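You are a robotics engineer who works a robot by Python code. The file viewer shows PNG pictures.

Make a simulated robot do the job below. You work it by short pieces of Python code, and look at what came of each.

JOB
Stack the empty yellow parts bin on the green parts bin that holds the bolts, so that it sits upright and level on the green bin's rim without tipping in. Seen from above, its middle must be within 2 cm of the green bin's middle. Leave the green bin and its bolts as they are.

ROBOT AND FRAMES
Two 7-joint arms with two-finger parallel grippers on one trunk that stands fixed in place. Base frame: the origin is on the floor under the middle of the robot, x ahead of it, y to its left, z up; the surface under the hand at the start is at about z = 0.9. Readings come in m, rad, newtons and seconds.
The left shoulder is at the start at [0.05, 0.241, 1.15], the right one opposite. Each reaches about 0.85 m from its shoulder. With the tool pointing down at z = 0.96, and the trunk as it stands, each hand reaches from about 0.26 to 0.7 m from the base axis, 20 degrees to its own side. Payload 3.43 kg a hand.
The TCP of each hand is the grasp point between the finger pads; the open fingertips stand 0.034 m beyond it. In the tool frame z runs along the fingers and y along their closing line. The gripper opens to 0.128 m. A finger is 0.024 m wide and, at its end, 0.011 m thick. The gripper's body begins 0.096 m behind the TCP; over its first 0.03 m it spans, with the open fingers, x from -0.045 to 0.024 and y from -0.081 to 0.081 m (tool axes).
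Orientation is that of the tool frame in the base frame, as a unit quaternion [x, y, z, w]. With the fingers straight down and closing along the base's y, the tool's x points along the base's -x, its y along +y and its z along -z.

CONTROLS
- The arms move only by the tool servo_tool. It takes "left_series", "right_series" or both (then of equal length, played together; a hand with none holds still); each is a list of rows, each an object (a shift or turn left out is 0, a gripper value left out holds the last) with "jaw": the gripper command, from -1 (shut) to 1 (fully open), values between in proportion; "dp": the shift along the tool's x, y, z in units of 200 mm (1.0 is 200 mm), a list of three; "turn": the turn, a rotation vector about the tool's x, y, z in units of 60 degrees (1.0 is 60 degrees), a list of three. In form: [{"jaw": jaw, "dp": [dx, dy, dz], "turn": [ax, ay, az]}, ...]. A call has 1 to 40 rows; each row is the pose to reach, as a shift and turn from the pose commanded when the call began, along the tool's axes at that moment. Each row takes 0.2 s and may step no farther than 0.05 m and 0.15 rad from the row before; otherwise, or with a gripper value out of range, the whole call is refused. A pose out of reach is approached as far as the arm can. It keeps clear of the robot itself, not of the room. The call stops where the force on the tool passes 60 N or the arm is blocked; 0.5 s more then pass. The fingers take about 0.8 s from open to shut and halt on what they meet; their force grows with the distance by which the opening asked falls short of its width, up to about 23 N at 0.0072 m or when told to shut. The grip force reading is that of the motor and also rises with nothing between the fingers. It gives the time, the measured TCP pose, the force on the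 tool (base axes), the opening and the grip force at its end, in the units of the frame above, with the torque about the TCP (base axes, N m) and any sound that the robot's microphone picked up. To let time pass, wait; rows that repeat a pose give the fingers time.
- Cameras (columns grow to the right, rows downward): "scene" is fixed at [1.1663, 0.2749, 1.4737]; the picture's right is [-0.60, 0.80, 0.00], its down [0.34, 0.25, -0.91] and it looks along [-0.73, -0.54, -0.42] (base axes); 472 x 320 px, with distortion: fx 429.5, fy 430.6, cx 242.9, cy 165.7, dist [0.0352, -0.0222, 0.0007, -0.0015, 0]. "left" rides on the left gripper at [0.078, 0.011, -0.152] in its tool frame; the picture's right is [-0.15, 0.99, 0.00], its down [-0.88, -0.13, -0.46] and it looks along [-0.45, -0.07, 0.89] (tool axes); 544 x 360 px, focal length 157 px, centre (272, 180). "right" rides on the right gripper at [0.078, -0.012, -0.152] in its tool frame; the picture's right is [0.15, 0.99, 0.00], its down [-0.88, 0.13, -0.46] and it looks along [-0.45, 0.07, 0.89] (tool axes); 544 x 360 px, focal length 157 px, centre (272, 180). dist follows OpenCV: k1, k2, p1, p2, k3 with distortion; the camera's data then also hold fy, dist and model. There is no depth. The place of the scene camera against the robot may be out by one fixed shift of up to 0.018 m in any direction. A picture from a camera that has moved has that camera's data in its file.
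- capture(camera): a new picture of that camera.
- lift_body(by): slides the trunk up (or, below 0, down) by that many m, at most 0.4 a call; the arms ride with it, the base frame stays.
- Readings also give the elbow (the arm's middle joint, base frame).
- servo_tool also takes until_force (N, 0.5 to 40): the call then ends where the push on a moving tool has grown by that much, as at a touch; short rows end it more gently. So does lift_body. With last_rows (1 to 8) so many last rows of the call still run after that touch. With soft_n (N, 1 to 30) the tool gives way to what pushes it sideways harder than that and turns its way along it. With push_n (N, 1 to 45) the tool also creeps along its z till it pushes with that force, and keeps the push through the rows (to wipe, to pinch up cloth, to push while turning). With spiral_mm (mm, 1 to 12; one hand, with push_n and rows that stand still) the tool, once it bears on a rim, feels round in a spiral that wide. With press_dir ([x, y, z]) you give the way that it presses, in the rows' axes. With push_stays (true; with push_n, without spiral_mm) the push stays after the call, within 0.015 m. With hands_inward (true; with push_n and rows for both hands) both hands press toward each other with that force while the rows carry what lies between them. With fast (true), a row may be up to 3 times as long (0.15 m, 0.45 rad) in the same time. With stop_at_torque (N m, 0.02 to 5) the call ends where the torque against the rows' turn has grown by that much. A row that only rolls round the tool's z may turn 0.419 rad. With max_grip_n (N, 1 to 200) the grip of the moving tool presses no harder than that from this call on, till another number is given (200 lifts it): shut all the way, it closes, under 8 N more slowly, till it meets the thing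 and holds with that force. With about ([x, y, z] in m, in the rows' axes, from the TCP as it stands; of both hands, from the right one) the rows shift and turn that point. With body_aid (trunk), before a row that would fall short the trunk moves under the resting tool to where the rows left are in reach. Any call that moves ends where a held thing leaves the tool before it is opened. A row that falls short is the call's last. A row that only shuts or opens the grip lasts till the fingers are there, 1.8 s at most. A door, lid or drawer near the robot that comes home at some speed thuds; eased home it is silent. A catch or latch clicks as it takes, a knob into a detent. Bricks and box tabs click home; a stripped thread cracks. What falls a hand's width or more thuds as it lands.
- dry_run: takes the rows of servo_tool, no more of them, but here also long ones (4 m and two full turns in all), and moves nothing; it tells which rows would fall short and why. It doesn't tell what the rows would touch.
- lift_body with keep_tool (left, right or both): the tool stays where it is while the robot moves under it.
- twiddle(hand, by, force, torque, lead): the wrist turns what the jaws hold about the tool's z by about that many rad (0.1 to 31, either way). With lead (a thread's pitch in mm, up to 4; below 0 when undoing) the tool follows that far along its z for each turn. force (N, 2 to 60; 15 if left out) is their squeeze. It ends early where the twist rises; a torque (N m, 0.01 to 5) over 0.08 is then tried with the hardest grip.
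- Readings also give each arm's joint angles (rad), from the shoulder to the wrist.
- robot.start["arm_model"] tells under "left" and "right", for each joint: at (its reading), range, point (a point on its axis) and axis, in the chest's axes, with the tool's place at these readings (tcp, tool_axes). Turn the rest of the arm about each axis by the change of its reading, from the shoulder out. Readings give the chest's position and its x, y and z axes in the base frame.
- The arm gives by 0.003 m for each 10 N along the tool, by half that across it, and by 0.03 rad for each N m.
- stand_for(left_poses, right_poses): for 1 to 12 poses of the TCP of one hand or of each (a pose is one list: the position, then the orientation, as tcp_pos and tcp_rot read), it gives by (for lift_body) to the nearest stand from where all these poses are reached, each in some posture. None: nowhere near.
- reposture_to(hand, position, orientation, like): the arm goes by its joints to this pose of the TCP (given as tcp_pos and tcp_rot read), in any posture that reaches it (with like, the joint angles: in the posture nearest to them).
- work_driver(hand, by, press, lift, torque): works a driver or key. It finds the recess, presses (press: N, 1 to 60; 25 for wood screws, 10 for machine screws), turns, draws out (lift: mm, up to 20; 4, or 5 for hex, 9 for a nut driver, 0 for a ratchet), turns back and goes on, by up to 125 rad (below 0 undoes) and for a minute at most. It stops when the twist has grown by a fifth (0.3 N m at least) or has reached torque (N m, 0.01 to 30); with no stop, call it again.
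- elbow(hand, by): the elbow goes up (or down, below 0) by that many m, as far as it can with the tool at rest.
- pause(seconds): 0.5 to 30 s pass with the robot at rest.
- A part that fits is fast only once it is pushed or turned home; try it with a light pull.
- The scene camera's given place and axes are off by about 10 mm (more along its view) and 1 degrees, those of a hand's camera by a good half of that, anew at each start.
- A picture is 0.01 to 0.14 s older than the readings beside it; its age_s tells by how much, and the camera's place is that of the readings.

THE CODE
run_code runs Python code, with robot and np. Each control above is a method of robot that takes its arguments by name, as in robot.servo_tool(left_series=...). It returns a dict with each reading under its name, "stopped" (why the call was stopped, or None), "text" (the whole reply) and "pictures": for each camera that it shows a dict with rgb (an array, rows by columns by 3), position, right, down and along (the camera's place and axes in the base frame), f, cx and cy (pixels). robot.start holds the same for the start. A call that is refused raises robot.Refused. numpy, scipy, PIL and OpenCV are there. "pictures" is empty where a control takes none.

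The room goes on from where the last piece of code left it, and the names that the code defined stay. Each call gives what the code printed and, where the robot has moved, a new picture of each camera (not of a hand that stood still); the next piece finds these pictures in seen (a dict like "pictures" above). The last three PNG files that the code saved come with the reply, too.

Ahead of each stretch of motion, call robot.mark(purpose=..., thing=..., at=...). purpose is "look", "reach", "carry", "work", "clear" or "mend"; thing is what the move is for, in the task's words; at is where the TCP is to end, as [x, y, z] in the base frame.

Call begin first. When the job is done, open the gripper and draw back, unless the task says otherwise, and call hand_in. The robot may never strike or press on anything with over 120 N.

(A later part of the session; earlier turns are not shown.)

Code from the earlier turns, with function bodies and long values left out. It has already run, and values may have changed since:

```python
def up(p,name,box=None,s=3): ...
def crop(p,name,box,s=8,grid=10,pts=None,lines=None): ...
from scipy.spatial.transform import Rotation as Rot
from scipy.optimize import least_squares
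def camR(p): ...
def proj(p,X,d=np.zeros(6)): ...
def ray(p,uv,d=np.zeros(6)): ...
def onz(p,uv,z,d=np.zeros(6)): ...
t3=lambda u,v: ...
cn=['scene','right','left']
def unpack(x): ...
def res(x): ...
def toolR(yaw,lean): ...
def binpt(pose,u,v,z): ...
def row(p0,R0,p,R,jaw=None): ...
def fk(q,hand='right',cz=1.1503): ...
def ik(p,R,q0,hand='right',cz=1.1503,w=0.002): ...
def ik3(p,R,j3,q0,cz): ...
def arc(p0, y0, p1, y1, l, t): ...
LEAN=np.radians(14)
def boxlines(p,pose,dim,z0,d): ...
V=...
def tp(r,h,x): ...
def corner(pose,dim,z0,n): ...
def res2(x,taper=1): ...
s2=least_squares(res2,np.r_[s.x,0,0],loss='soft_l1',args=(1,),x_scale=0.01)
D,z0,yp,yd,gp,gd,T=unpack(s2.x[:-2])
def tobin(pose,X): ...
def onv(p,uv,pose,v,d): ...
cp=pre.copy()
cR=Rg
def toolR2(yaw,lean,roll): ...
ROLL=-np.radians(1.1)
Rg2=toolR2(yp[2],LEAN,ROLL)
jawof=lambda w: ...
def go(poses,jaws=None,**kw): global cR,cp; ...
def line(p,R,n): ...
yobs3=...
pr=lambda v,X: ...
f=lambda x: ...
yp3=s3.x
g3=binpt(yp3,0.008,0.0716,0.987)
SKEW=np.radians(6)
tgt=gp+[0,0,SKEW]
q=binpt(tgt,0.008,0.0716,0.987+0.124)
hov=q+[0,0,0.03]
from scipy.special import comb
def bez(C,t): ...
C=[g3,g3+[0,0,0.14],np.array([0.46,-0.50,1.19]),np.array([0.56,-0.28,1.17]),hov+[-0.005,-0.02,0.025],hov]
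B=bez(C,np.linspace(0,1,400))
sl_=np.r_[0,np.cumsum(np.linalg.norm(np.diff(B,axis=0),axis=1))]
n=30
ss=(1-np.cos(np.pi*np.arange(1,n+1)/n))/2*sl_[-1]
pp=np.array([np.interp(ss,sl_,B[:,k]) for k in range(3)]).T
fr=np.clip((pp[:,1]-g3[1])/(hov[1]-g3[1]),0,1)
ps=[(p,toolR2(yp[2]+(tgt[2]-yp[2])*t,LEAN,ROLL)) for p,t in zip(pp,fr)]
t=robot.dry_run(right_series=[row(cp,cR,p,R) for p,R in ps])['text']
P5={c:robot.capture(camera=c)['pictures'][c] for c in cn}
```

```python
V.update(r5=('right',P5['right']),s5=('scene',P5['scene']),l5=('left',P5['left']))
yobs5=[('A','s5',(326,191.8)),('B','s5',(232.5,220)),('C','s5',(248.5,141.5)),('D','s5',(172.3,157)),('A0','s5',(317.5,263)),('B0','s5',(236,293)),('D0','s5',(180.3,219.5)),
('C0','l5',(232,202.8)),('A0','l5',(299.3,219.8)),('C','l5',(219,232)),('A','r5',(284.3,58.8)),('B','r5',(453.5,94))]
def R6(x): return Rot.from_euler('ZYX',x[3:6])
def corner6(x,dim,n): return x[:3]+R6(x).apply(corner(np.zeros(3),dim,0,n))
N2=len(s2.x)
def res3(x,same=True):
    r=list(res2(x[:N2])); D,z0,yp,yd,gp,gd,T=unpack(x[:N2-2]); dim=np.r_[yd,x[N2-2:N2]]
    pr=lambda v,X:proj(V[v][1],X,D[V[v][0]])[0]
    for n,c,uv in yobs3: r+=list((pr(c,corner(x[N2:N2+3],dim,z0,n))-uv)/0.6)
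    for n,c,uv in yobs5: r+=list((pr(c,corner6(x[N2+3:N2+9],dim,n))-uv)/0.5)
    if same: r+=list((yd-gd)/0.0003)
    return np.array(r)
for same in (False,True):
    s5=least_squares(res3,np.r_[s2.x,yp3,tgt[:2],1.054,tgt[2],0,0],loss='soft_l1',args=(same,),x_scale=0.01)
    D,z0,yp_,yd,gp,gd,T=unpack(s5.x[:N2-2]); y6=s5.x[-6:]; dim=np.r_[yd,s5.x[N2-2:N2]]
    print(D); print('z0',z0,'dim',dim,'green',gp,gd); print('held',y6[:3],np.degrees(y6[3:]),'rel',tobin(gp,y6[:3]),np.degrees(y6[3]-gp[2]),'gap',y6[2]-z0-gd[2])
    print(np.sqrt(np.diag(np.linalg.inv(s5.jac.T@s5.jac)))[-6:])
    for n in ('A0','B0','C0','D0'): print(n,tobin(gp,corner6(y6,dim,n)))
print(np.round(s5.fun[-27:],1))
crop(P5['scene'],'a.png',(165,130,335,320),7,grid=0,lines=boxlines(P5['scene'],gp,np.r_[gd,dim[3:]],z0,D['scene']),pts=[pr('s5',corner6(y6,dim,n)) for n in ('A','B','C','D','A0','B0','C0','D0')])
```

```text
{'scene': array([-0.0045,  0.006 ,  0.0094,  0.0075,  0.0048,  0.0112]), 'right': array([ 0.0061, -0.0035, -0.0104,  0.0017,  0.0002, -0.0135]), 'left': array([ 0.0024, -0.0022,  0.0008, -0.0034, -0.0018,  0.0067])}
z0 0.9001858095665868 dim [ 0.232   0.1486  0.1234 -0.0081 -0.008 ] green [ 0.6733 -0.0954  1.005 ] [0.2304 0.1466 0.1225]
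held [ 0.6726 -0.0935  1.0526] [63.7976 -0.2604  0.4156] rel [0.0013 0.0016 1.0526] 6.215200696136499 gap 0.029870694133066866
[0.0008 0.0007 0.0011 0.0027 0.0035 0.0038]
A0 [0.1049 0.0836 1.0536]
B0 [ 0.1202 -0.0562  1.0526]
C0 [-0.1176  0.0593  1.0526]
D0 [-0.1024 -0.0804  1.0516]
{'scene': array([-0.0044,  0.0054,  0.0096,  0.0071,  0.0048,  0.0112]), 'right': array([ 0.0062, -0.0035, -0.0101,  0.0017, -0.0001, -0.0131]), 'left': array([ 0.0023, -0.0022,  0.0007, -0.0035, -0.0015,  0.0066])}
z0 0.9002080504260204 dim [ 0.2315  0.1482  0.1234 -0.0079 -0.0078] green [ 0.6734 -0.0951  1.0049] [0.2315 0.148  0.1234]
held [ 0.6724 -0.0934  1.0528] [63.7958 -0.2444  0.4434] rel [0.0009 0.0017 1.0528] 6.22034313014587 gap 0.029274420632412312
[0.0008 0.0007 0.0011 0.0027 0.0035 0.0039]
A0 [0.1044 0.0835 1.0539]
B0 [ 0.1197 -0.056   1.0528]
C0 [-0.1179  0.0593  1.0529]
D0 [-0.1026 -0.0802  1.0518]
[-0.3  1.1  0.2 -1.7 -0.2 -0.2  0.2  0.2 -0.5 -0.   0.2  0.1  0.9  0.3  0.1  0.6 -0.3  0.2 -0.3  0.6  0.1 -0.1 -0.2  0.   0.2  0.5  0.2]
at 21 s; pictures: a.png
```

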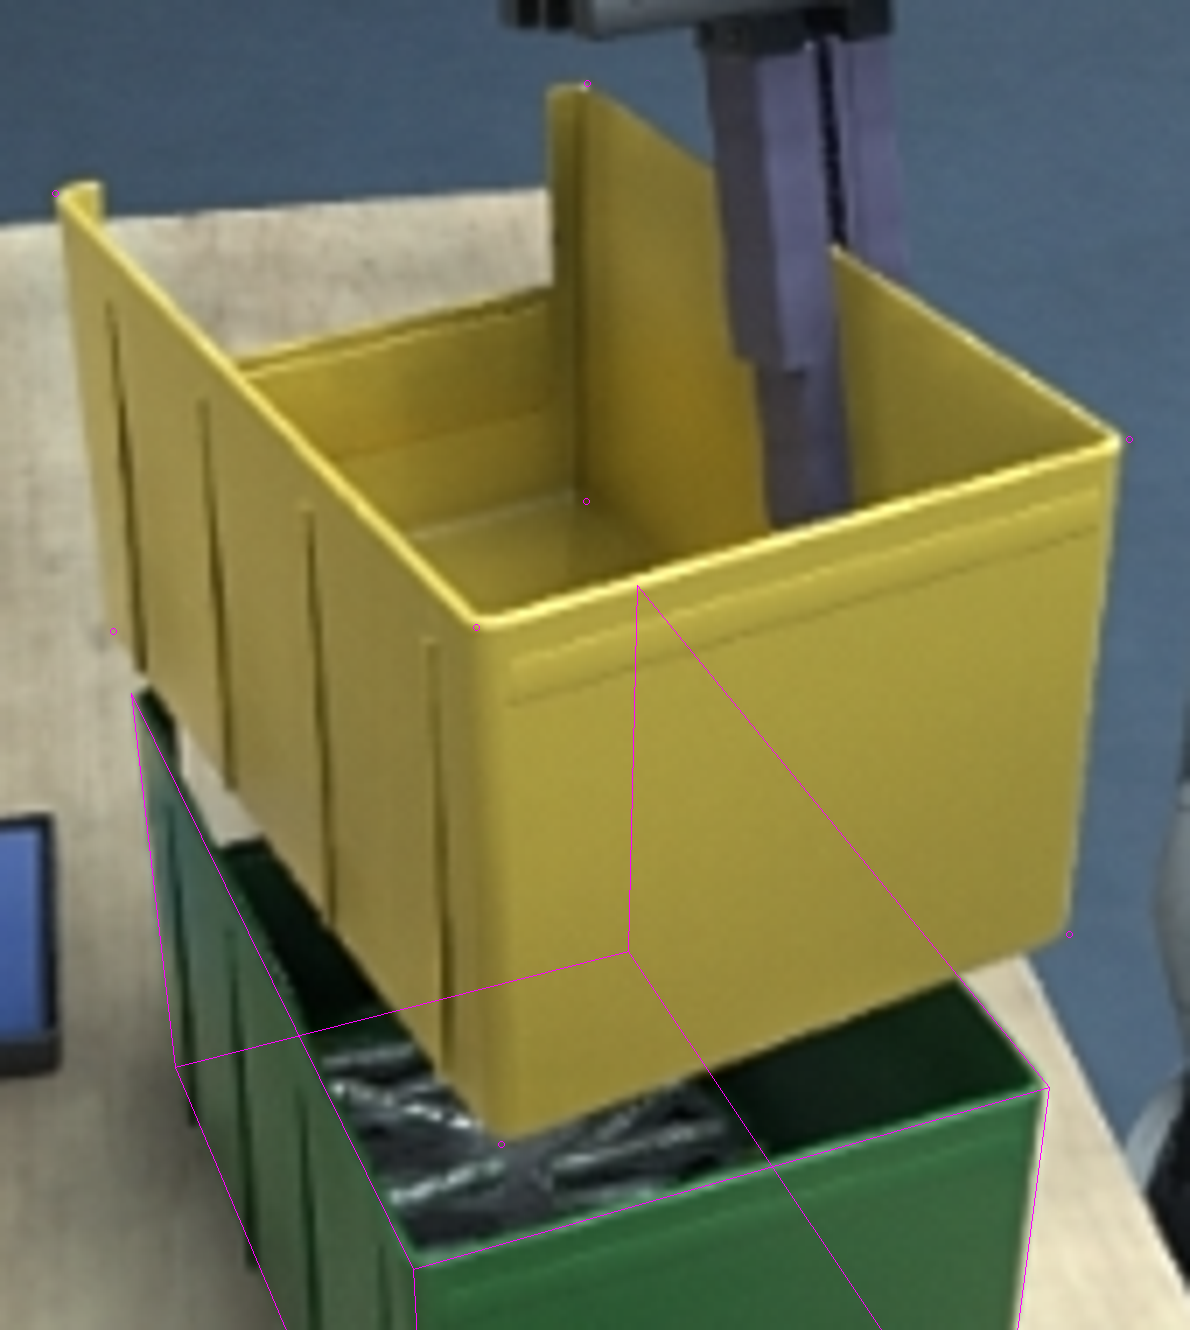

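```python
uu=np.array([np.cos(gp[2]),np.sin(gp[2]),0])
dz=np.array([3,8,13,18,22,24.5,26,27,28,29,30,31,32,33])/1000
robot.mark(purpose='carry',thing='yellow parts bin',at=[float(a) for a in cp+0.001*uu-[0,0,0.0295]])
ps=[(cp+0.001*uu*min(1,d/0.02)-[0,0,d],cR) for d in dz]
r6=go(ps,until_force=3.0); print(r6['stopped'])
P6={c:robot.capture(camera=c)['pictures'][c] for c in cn}
crop(P6['scene'],'a.png',(165,140,335,320),7)
crop(P6['left'],'b.png',(205,165,325,250),11)
```

```text
time_s: 24.5
right_tcp_pos: [0.6113, -0.0557, 1.1116]
right_tcp_rot: [0.842, 0.526, 0.107, -0.053]
right_ft_force: [-0.5, -0.1, -2.1]
right_moment: [0.01, 0.06, 0.02]
right_opening: 0.003
right_finger_force: 23.2
right_joint angles: [1.941, 0.188, -1.911, 0.939, 2.096, -1.353, 2.709]
right_elbow: [0.3407, -0.2804, 1.3312]
right joints allow a turn about the tool's z of: [0.349, -5.76]
chest position: [-0.0001, 0.0002, 1.2238]
stopped in row 13 (right hand): the force on the tool changed by as much as was asked; the commanded pose now lies on the row's line, as far along as the tool got
stopped in row 13 (right hand): the force on the tool changed by as much as was asked; the commanded pose now lies on the row's line, as far along as the tool got
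at 25 s; pictures: scene, right, a.png, b.png
```

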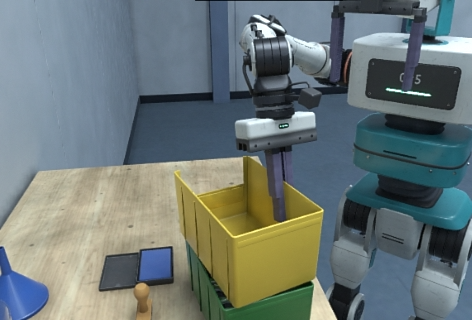

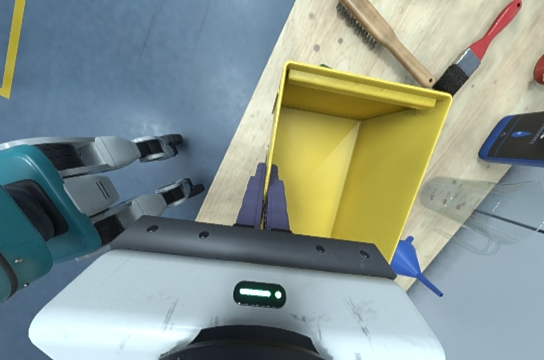

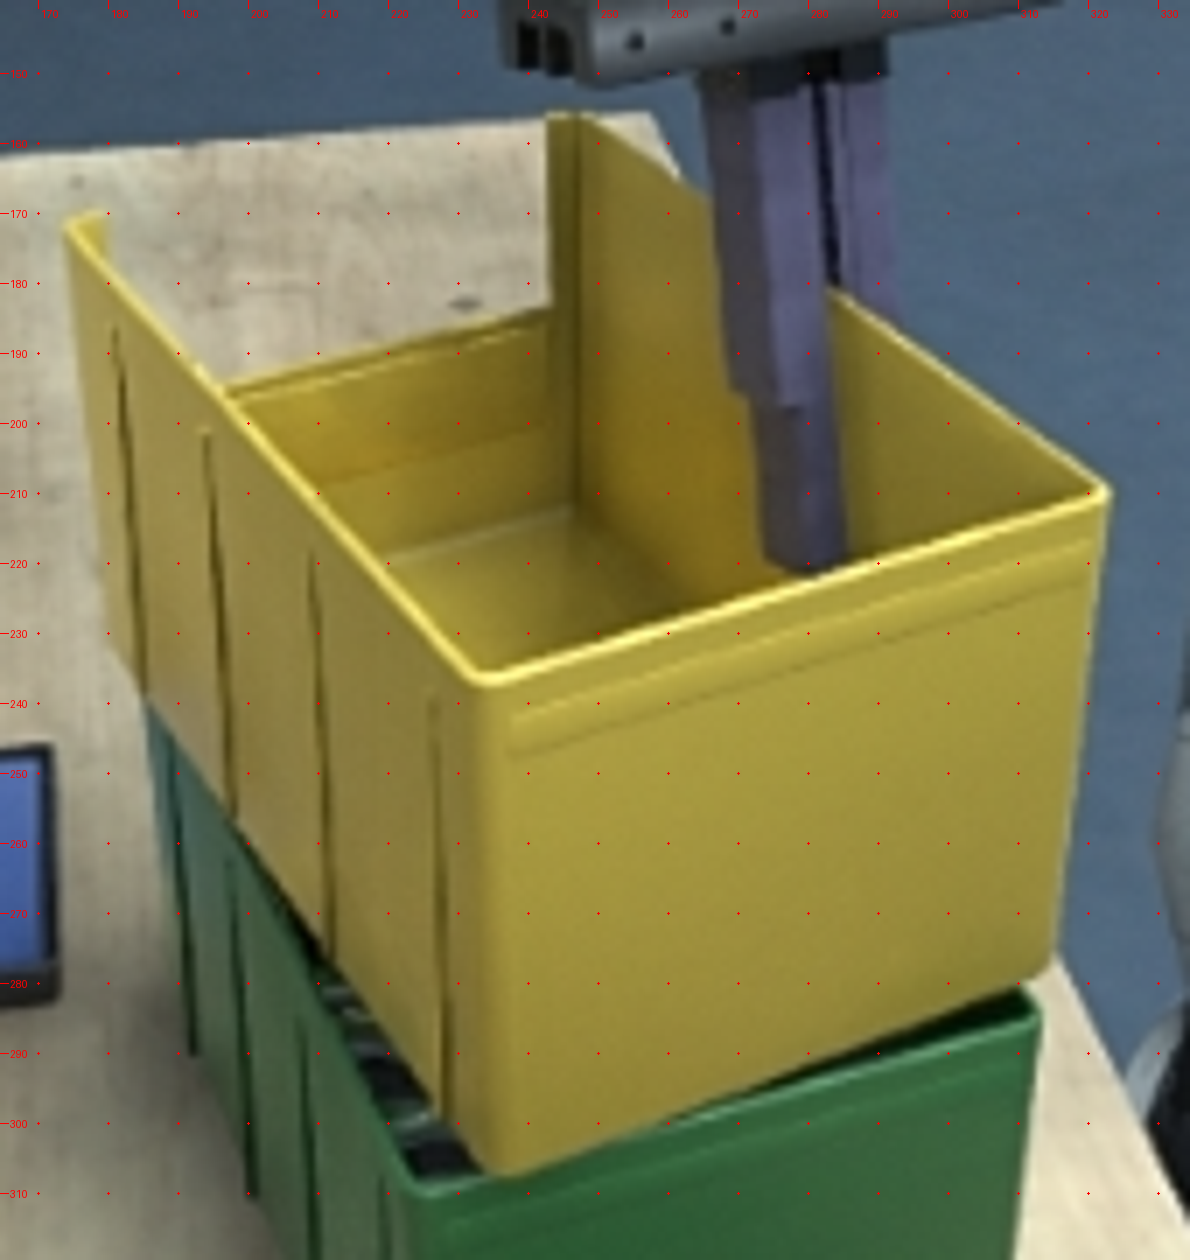

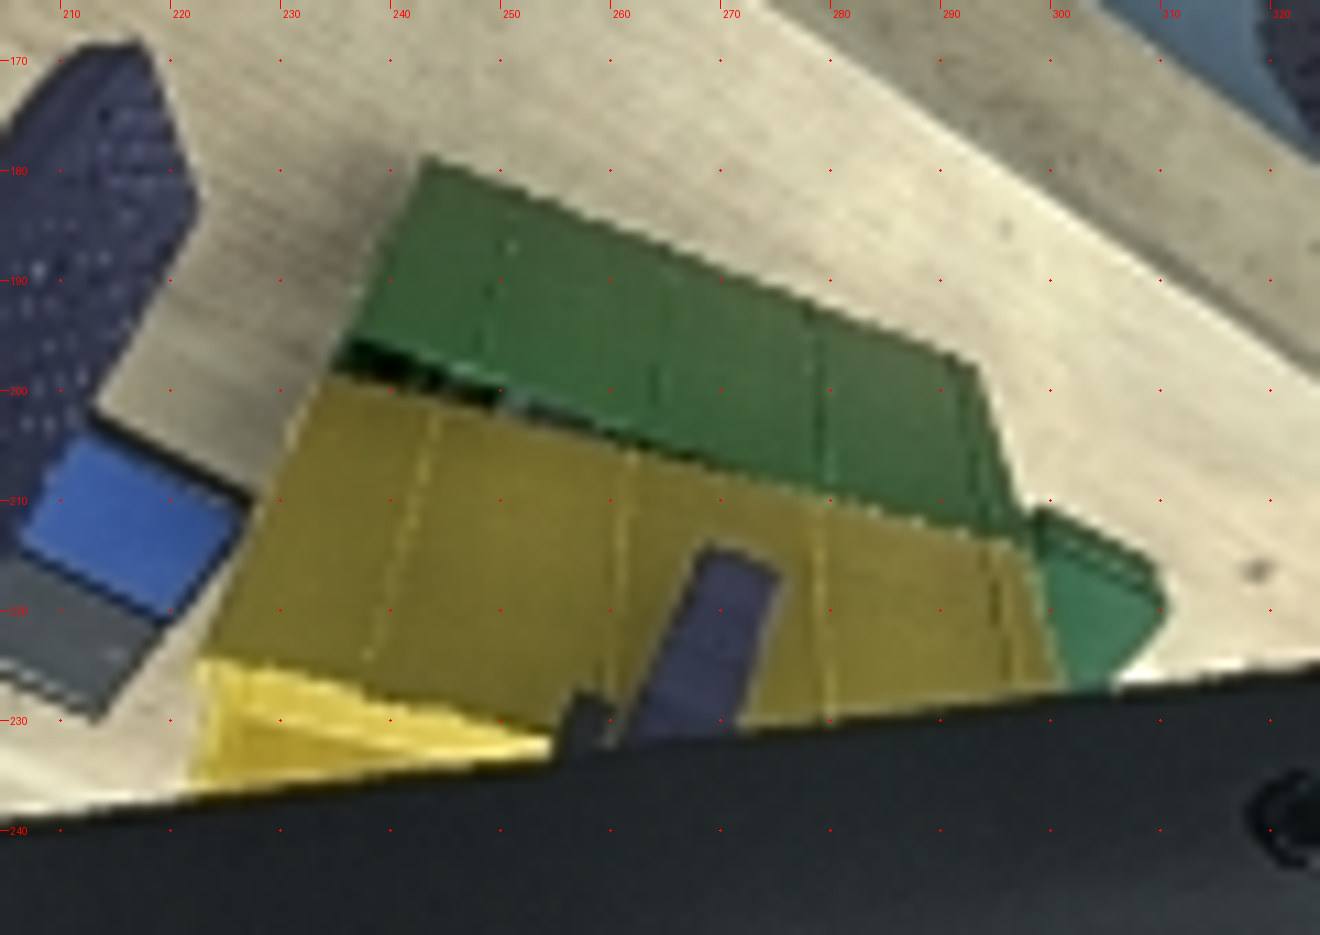

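```python
pe=cp-[0,0,0.0015]
r7=go([(cp-[0,0,0.001],cR),(pe,cR)])
if r7['right_ft_force'][2]>-1.5:
    robot.mark(purpose='clear',thing='yellow parts bin',at=[float(a) for a in pe])
    r8=go([(pe,cR)]*2,[jawof(0.025),jawof(0.08)])
P7={c:robot.capture(camera=c)['pictures'][c] for c in cn}
crop(P7['scene'],'a.png',(165,140,335,320),7)
crop(P7['left'],'b.png',(205,165,325,250),11)
```

```text
time_s: 25.1
right_tcp_pos: [0.6116, -0.0554, 1.1116]
right_tcp_rot: [0.843, 0.525, 0.108, -0.053]
right_ft_force: [0.5, -0.2, 2.2]
right_moment: [-0.07, 0.12, 0.01]
right_opening: 0.003
right_finger_force: 22.8
right_joint angles: [1.941, 0.187, -1.911, 0.937, 2.094, -1.351, 2.71]
right_elbow: [0.3383, -0.2809, 1.3276]
right joints allow a turn about the tool's z of: [0.349, -5.76]
chest position: [-0.0004, 0.0002, 1.2239]
time_s: 26.9
right_tcp_pos: [0.6114, -0.0555, 1.1116]
right_tcp_rot: [0.842, 0.526, 0.108, -0.053]
right_ft_force: [0.6, 0.5, 0.0]
right_mean force: [-0.1, -0.1, -0.37]
right_moment: [0.0, 0.01, 0.0]
right_opening: 0.0796
right_finger_force: 0.0
right_joint angles: [1.939, 0.187, -1.909, 0.937, 2.094, -1.354, 2.709]
right_elbow: [0.3383, -0.2809, 1.3276]
right joints allow a turn about the tool's z of: [0.349, -5.76]
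chest position: [-0.0003, 0.0002, 1.2239]
at 27 s; pictures: scene, right, a.png, b.png
```

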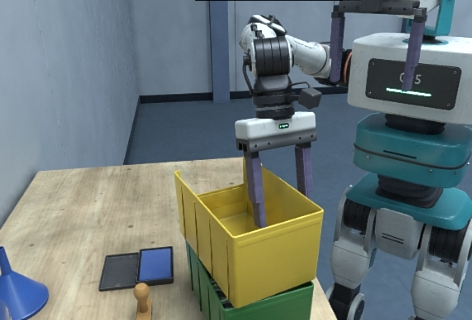

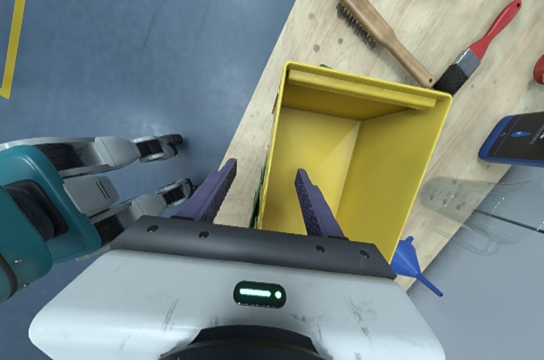

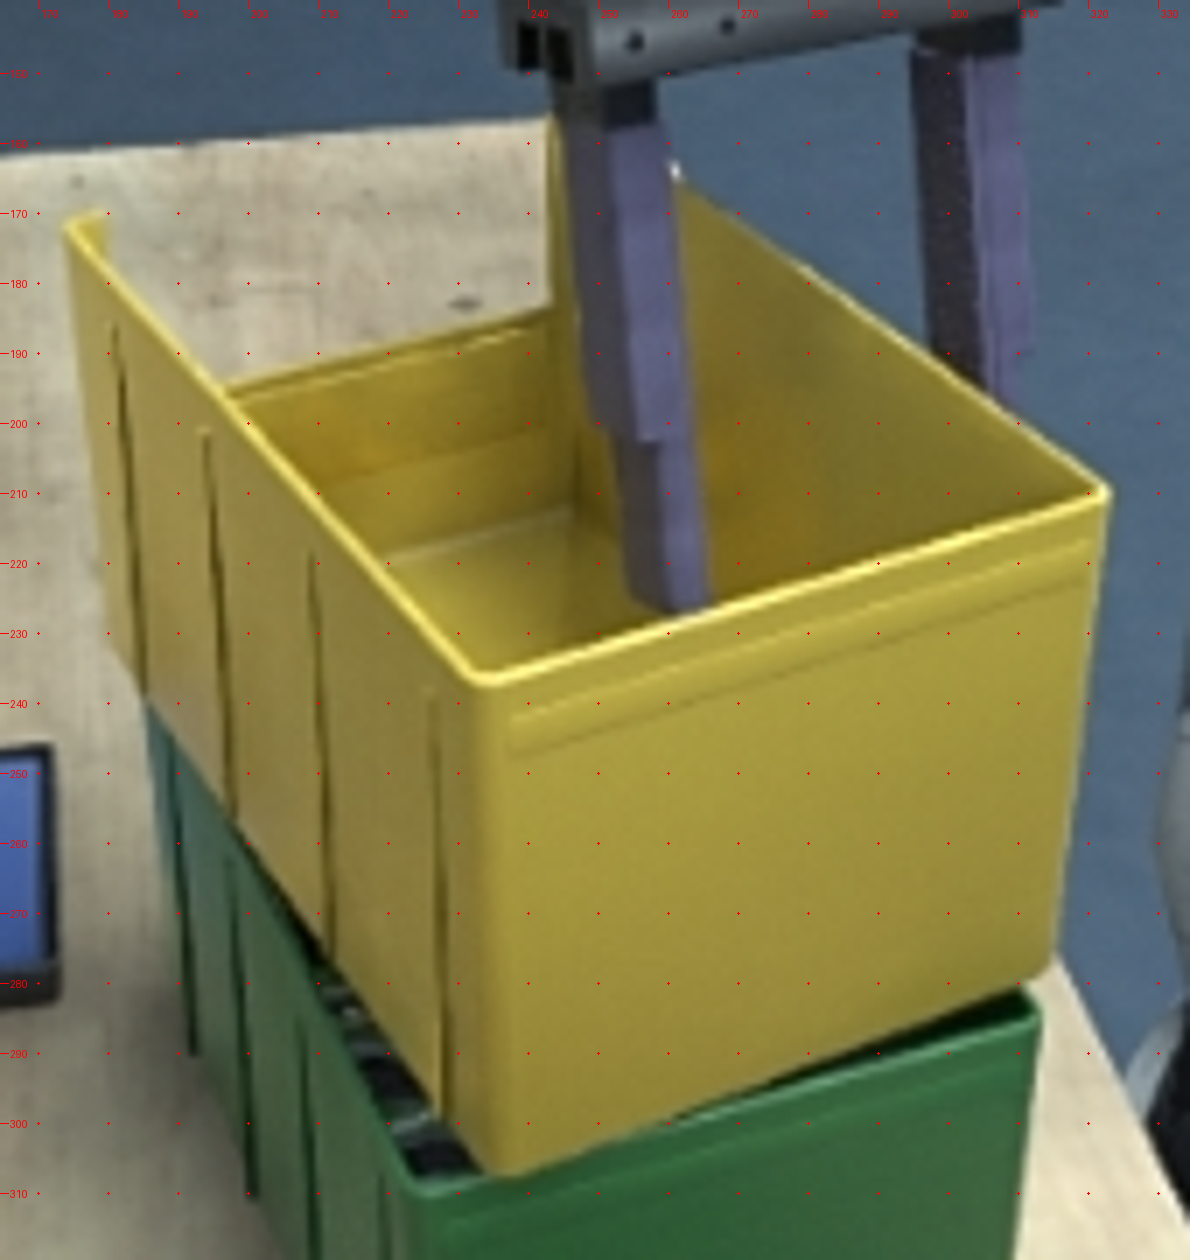

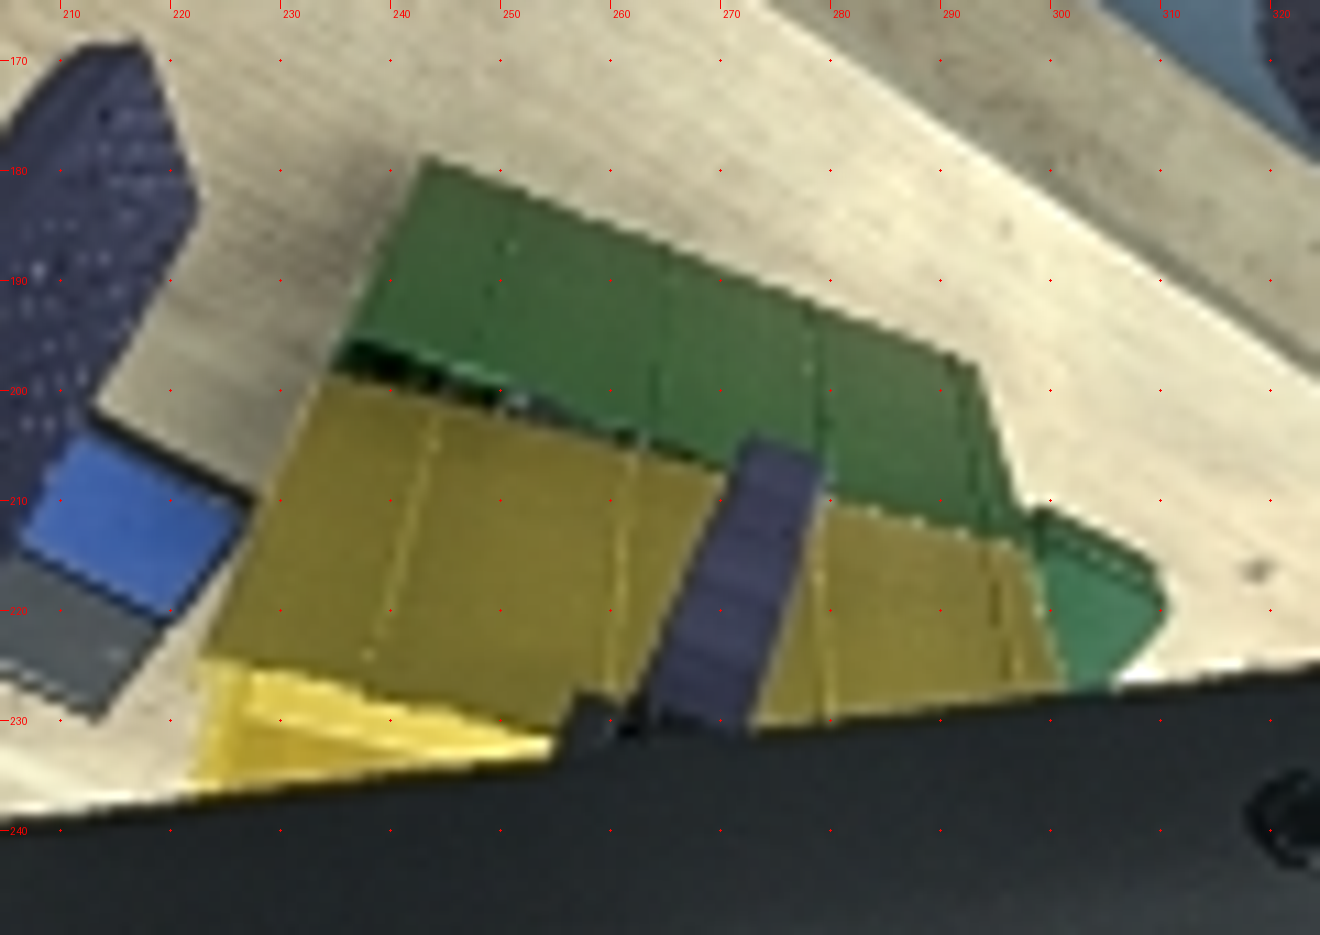

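```python
zt=cR.as_matrix()[:,2]
end=np.array([0.545,-0.20,1.265])
C=[cp,cp-0.10*zt,cp-0.16*zt,end]
B=bez(C,np.linspace(0,1,200)); sl_=np.r_[0,np.cumsum(np.linalg.norm(np.diff(B,axis=0),axis=1))]
n=14; ss=(1-np.cos(np.pi*np.arange(1,n+1)/n))/2*sl_[-1]
ps=[(p,cR) for p in np.array([np.interp(ss,sl_,B[:,k]) for k in range(3)]).T]
t=robot.dry_run(right_series=[row(cp,cR,p,R) for p,R in ps])['text']; print(t)
if 'every row' in t:
    robot.mark(purpose='clear',thing='yellow parts bin',at=[float(a) for a in end])
    r9=go(ps,np.minimum(1,jawof(0.08)+0.25*np.arange(1,n+1)))
P8={c:robot.capture(camera=c)['pictures'][c] for c in cn}
crop(P8['scene'],'a.png',(165,140,335,320),7)
crop(P8['left'],'b.png',(205,165,325,250),11)
up(P8['right'],'c.png')
```

```text
every row is in reach
time_s: 30.0
right_tcp_pos: [0.5467, -0.2015, 1.2637]
right_tcp_rot: [0.842, 0.525, 0.108, -0.055]
right_ft_force: [0.0, 0.0, 0.2]
right_moment: [0.01, 0.0, -0.01]
right_opening: 0.1276
right_finger_force: 0.1
right_joint angles: [2.236, 0.545, -1.847, 1.114, 2.154, -1.672, 2.616]
right_elbow: [0.2709, -0.3872, 1.3917]
right joints allow a turn about the tool's z of: [0.524, -5.585]
chest position: [-0.0003, 0.0002, 1.2238]
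at 30 s; pictures: scene, right, a.png, b.png, c.png
```

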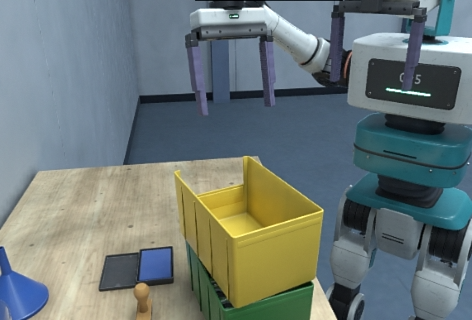

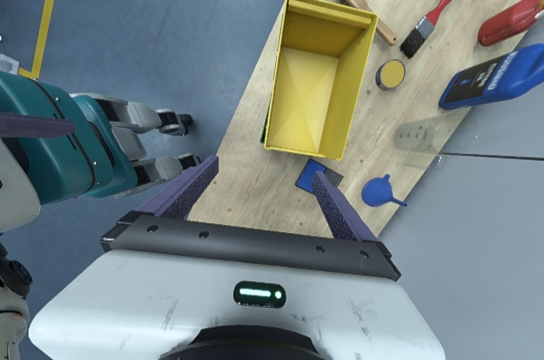

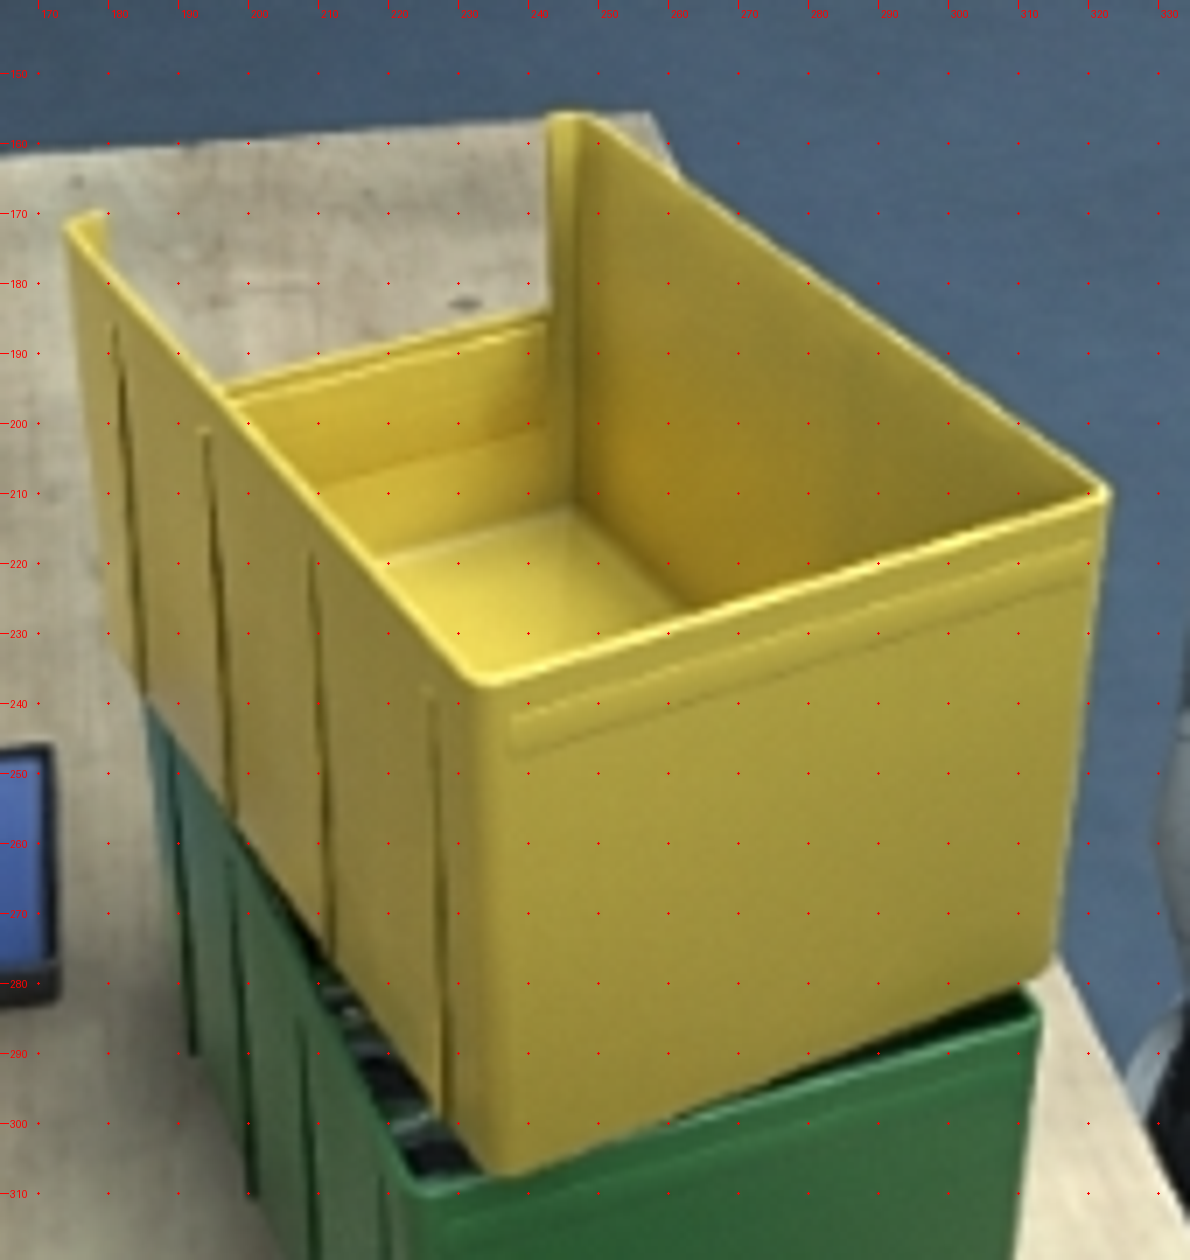

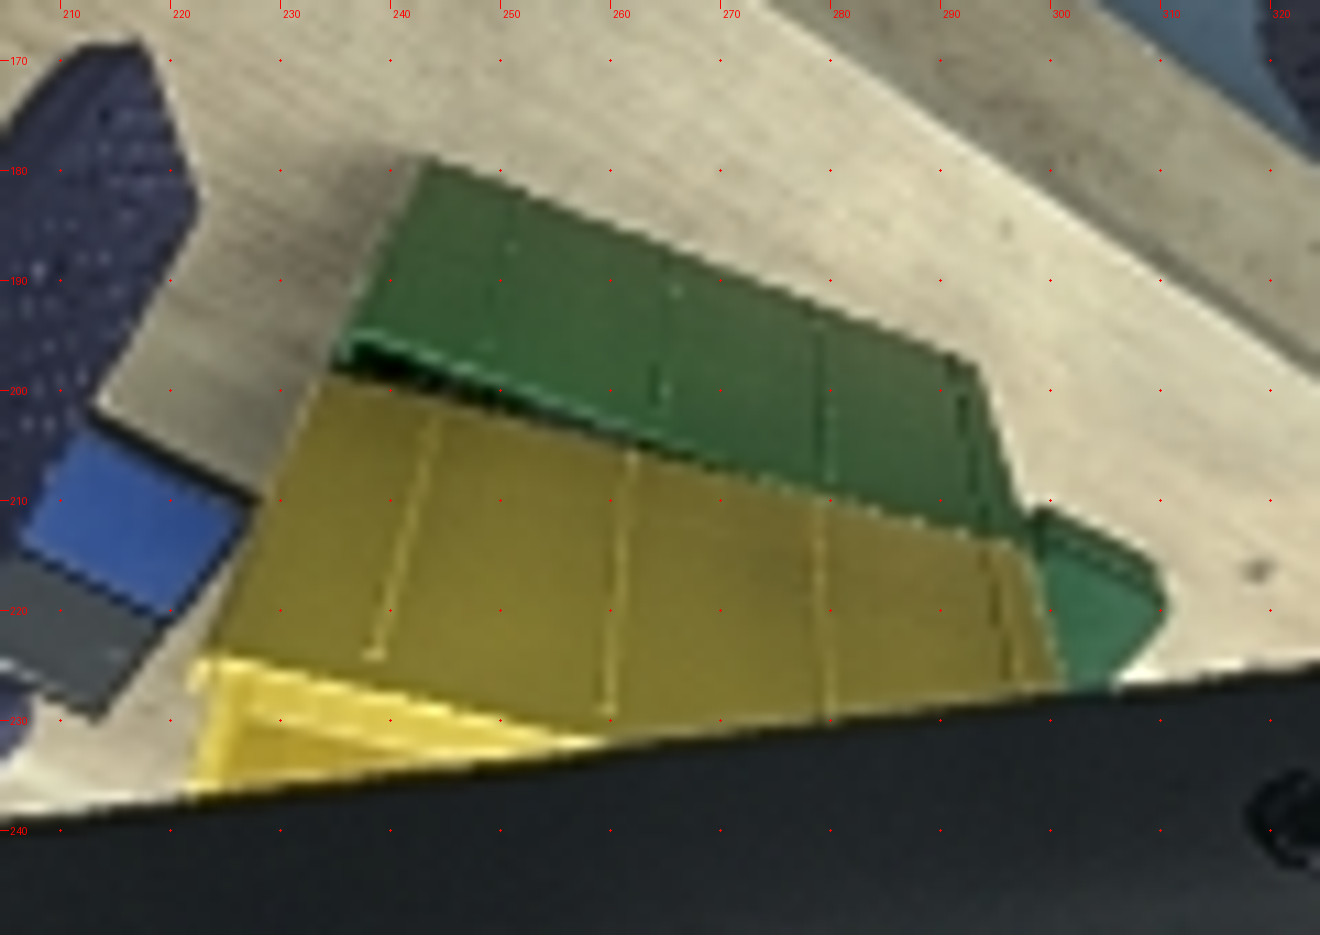

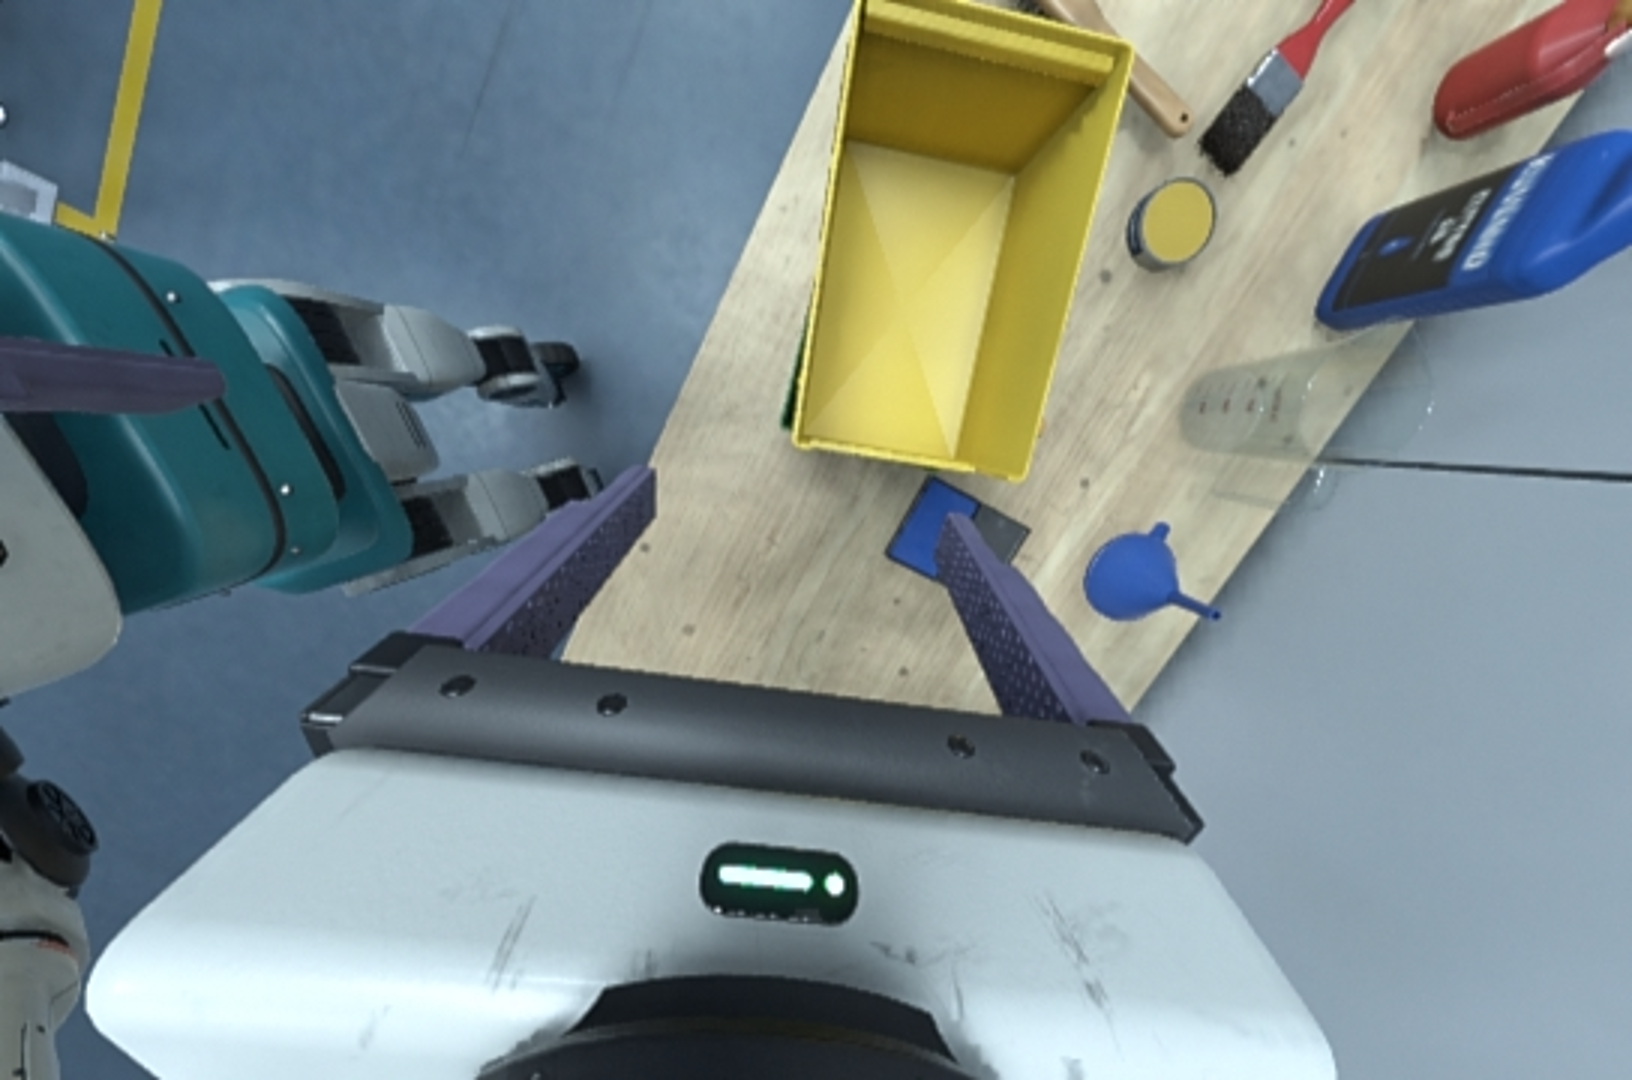

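```python
V.update(r8=('right',P8['right']),s8=('scene',P8['scene']),l8=('left',P8['left']))
o8=[('A','s8',(324.6,209.3)),('B','s8',(232.5,238.3)),('C','s8',(248.5,155.5)),('D','s8',(173.3,171.3)),('A0','s8',(315.7,278)),('B0','s8',(236,308.5)),('D0','s8',(180.3,232.5)),
('C0','l8',(234,198)),('A0','l8',(298,214)),('C','l8',(222.3,224)),('B','r8',t3(1136,41)),('C','r8',t3(791,447)),('D','r8',t3(1027,483))]
s8=least_squares(lambda x:np.concatenate([pr(c,corner6(x,dim,n))-uv for n,c,uv in o8]),y6)
print('offset',tobin(gp,s8.x[:3]),'rim z',z0+gd[2],'yaw,pitch,roll',np.degrees(s8.x[3:]-[gp[2],0,0]),np.round(s8.fun,1))
```

```text
offset [0.0013 0.0002 1.0255] rim z 1.0235623157984877 yaw,pitch,roll [ 6.4241 -0.1025  0.0361] [-0.1  0.4  0.6 -0.9 -0.4 -0.2 -0.2  0.2 -0.1 -0.  -0.2  0.2  0.5 -0.1 -0.1  0.5 -0.2  0.5 -0.1  0.4 -0.1  0.5  0.6 -0.5 -0.7 -0.7]
at 30 s; pictures: none, as the robot has not moved
```

Request:
hand_in()

```text
Handed in.
```

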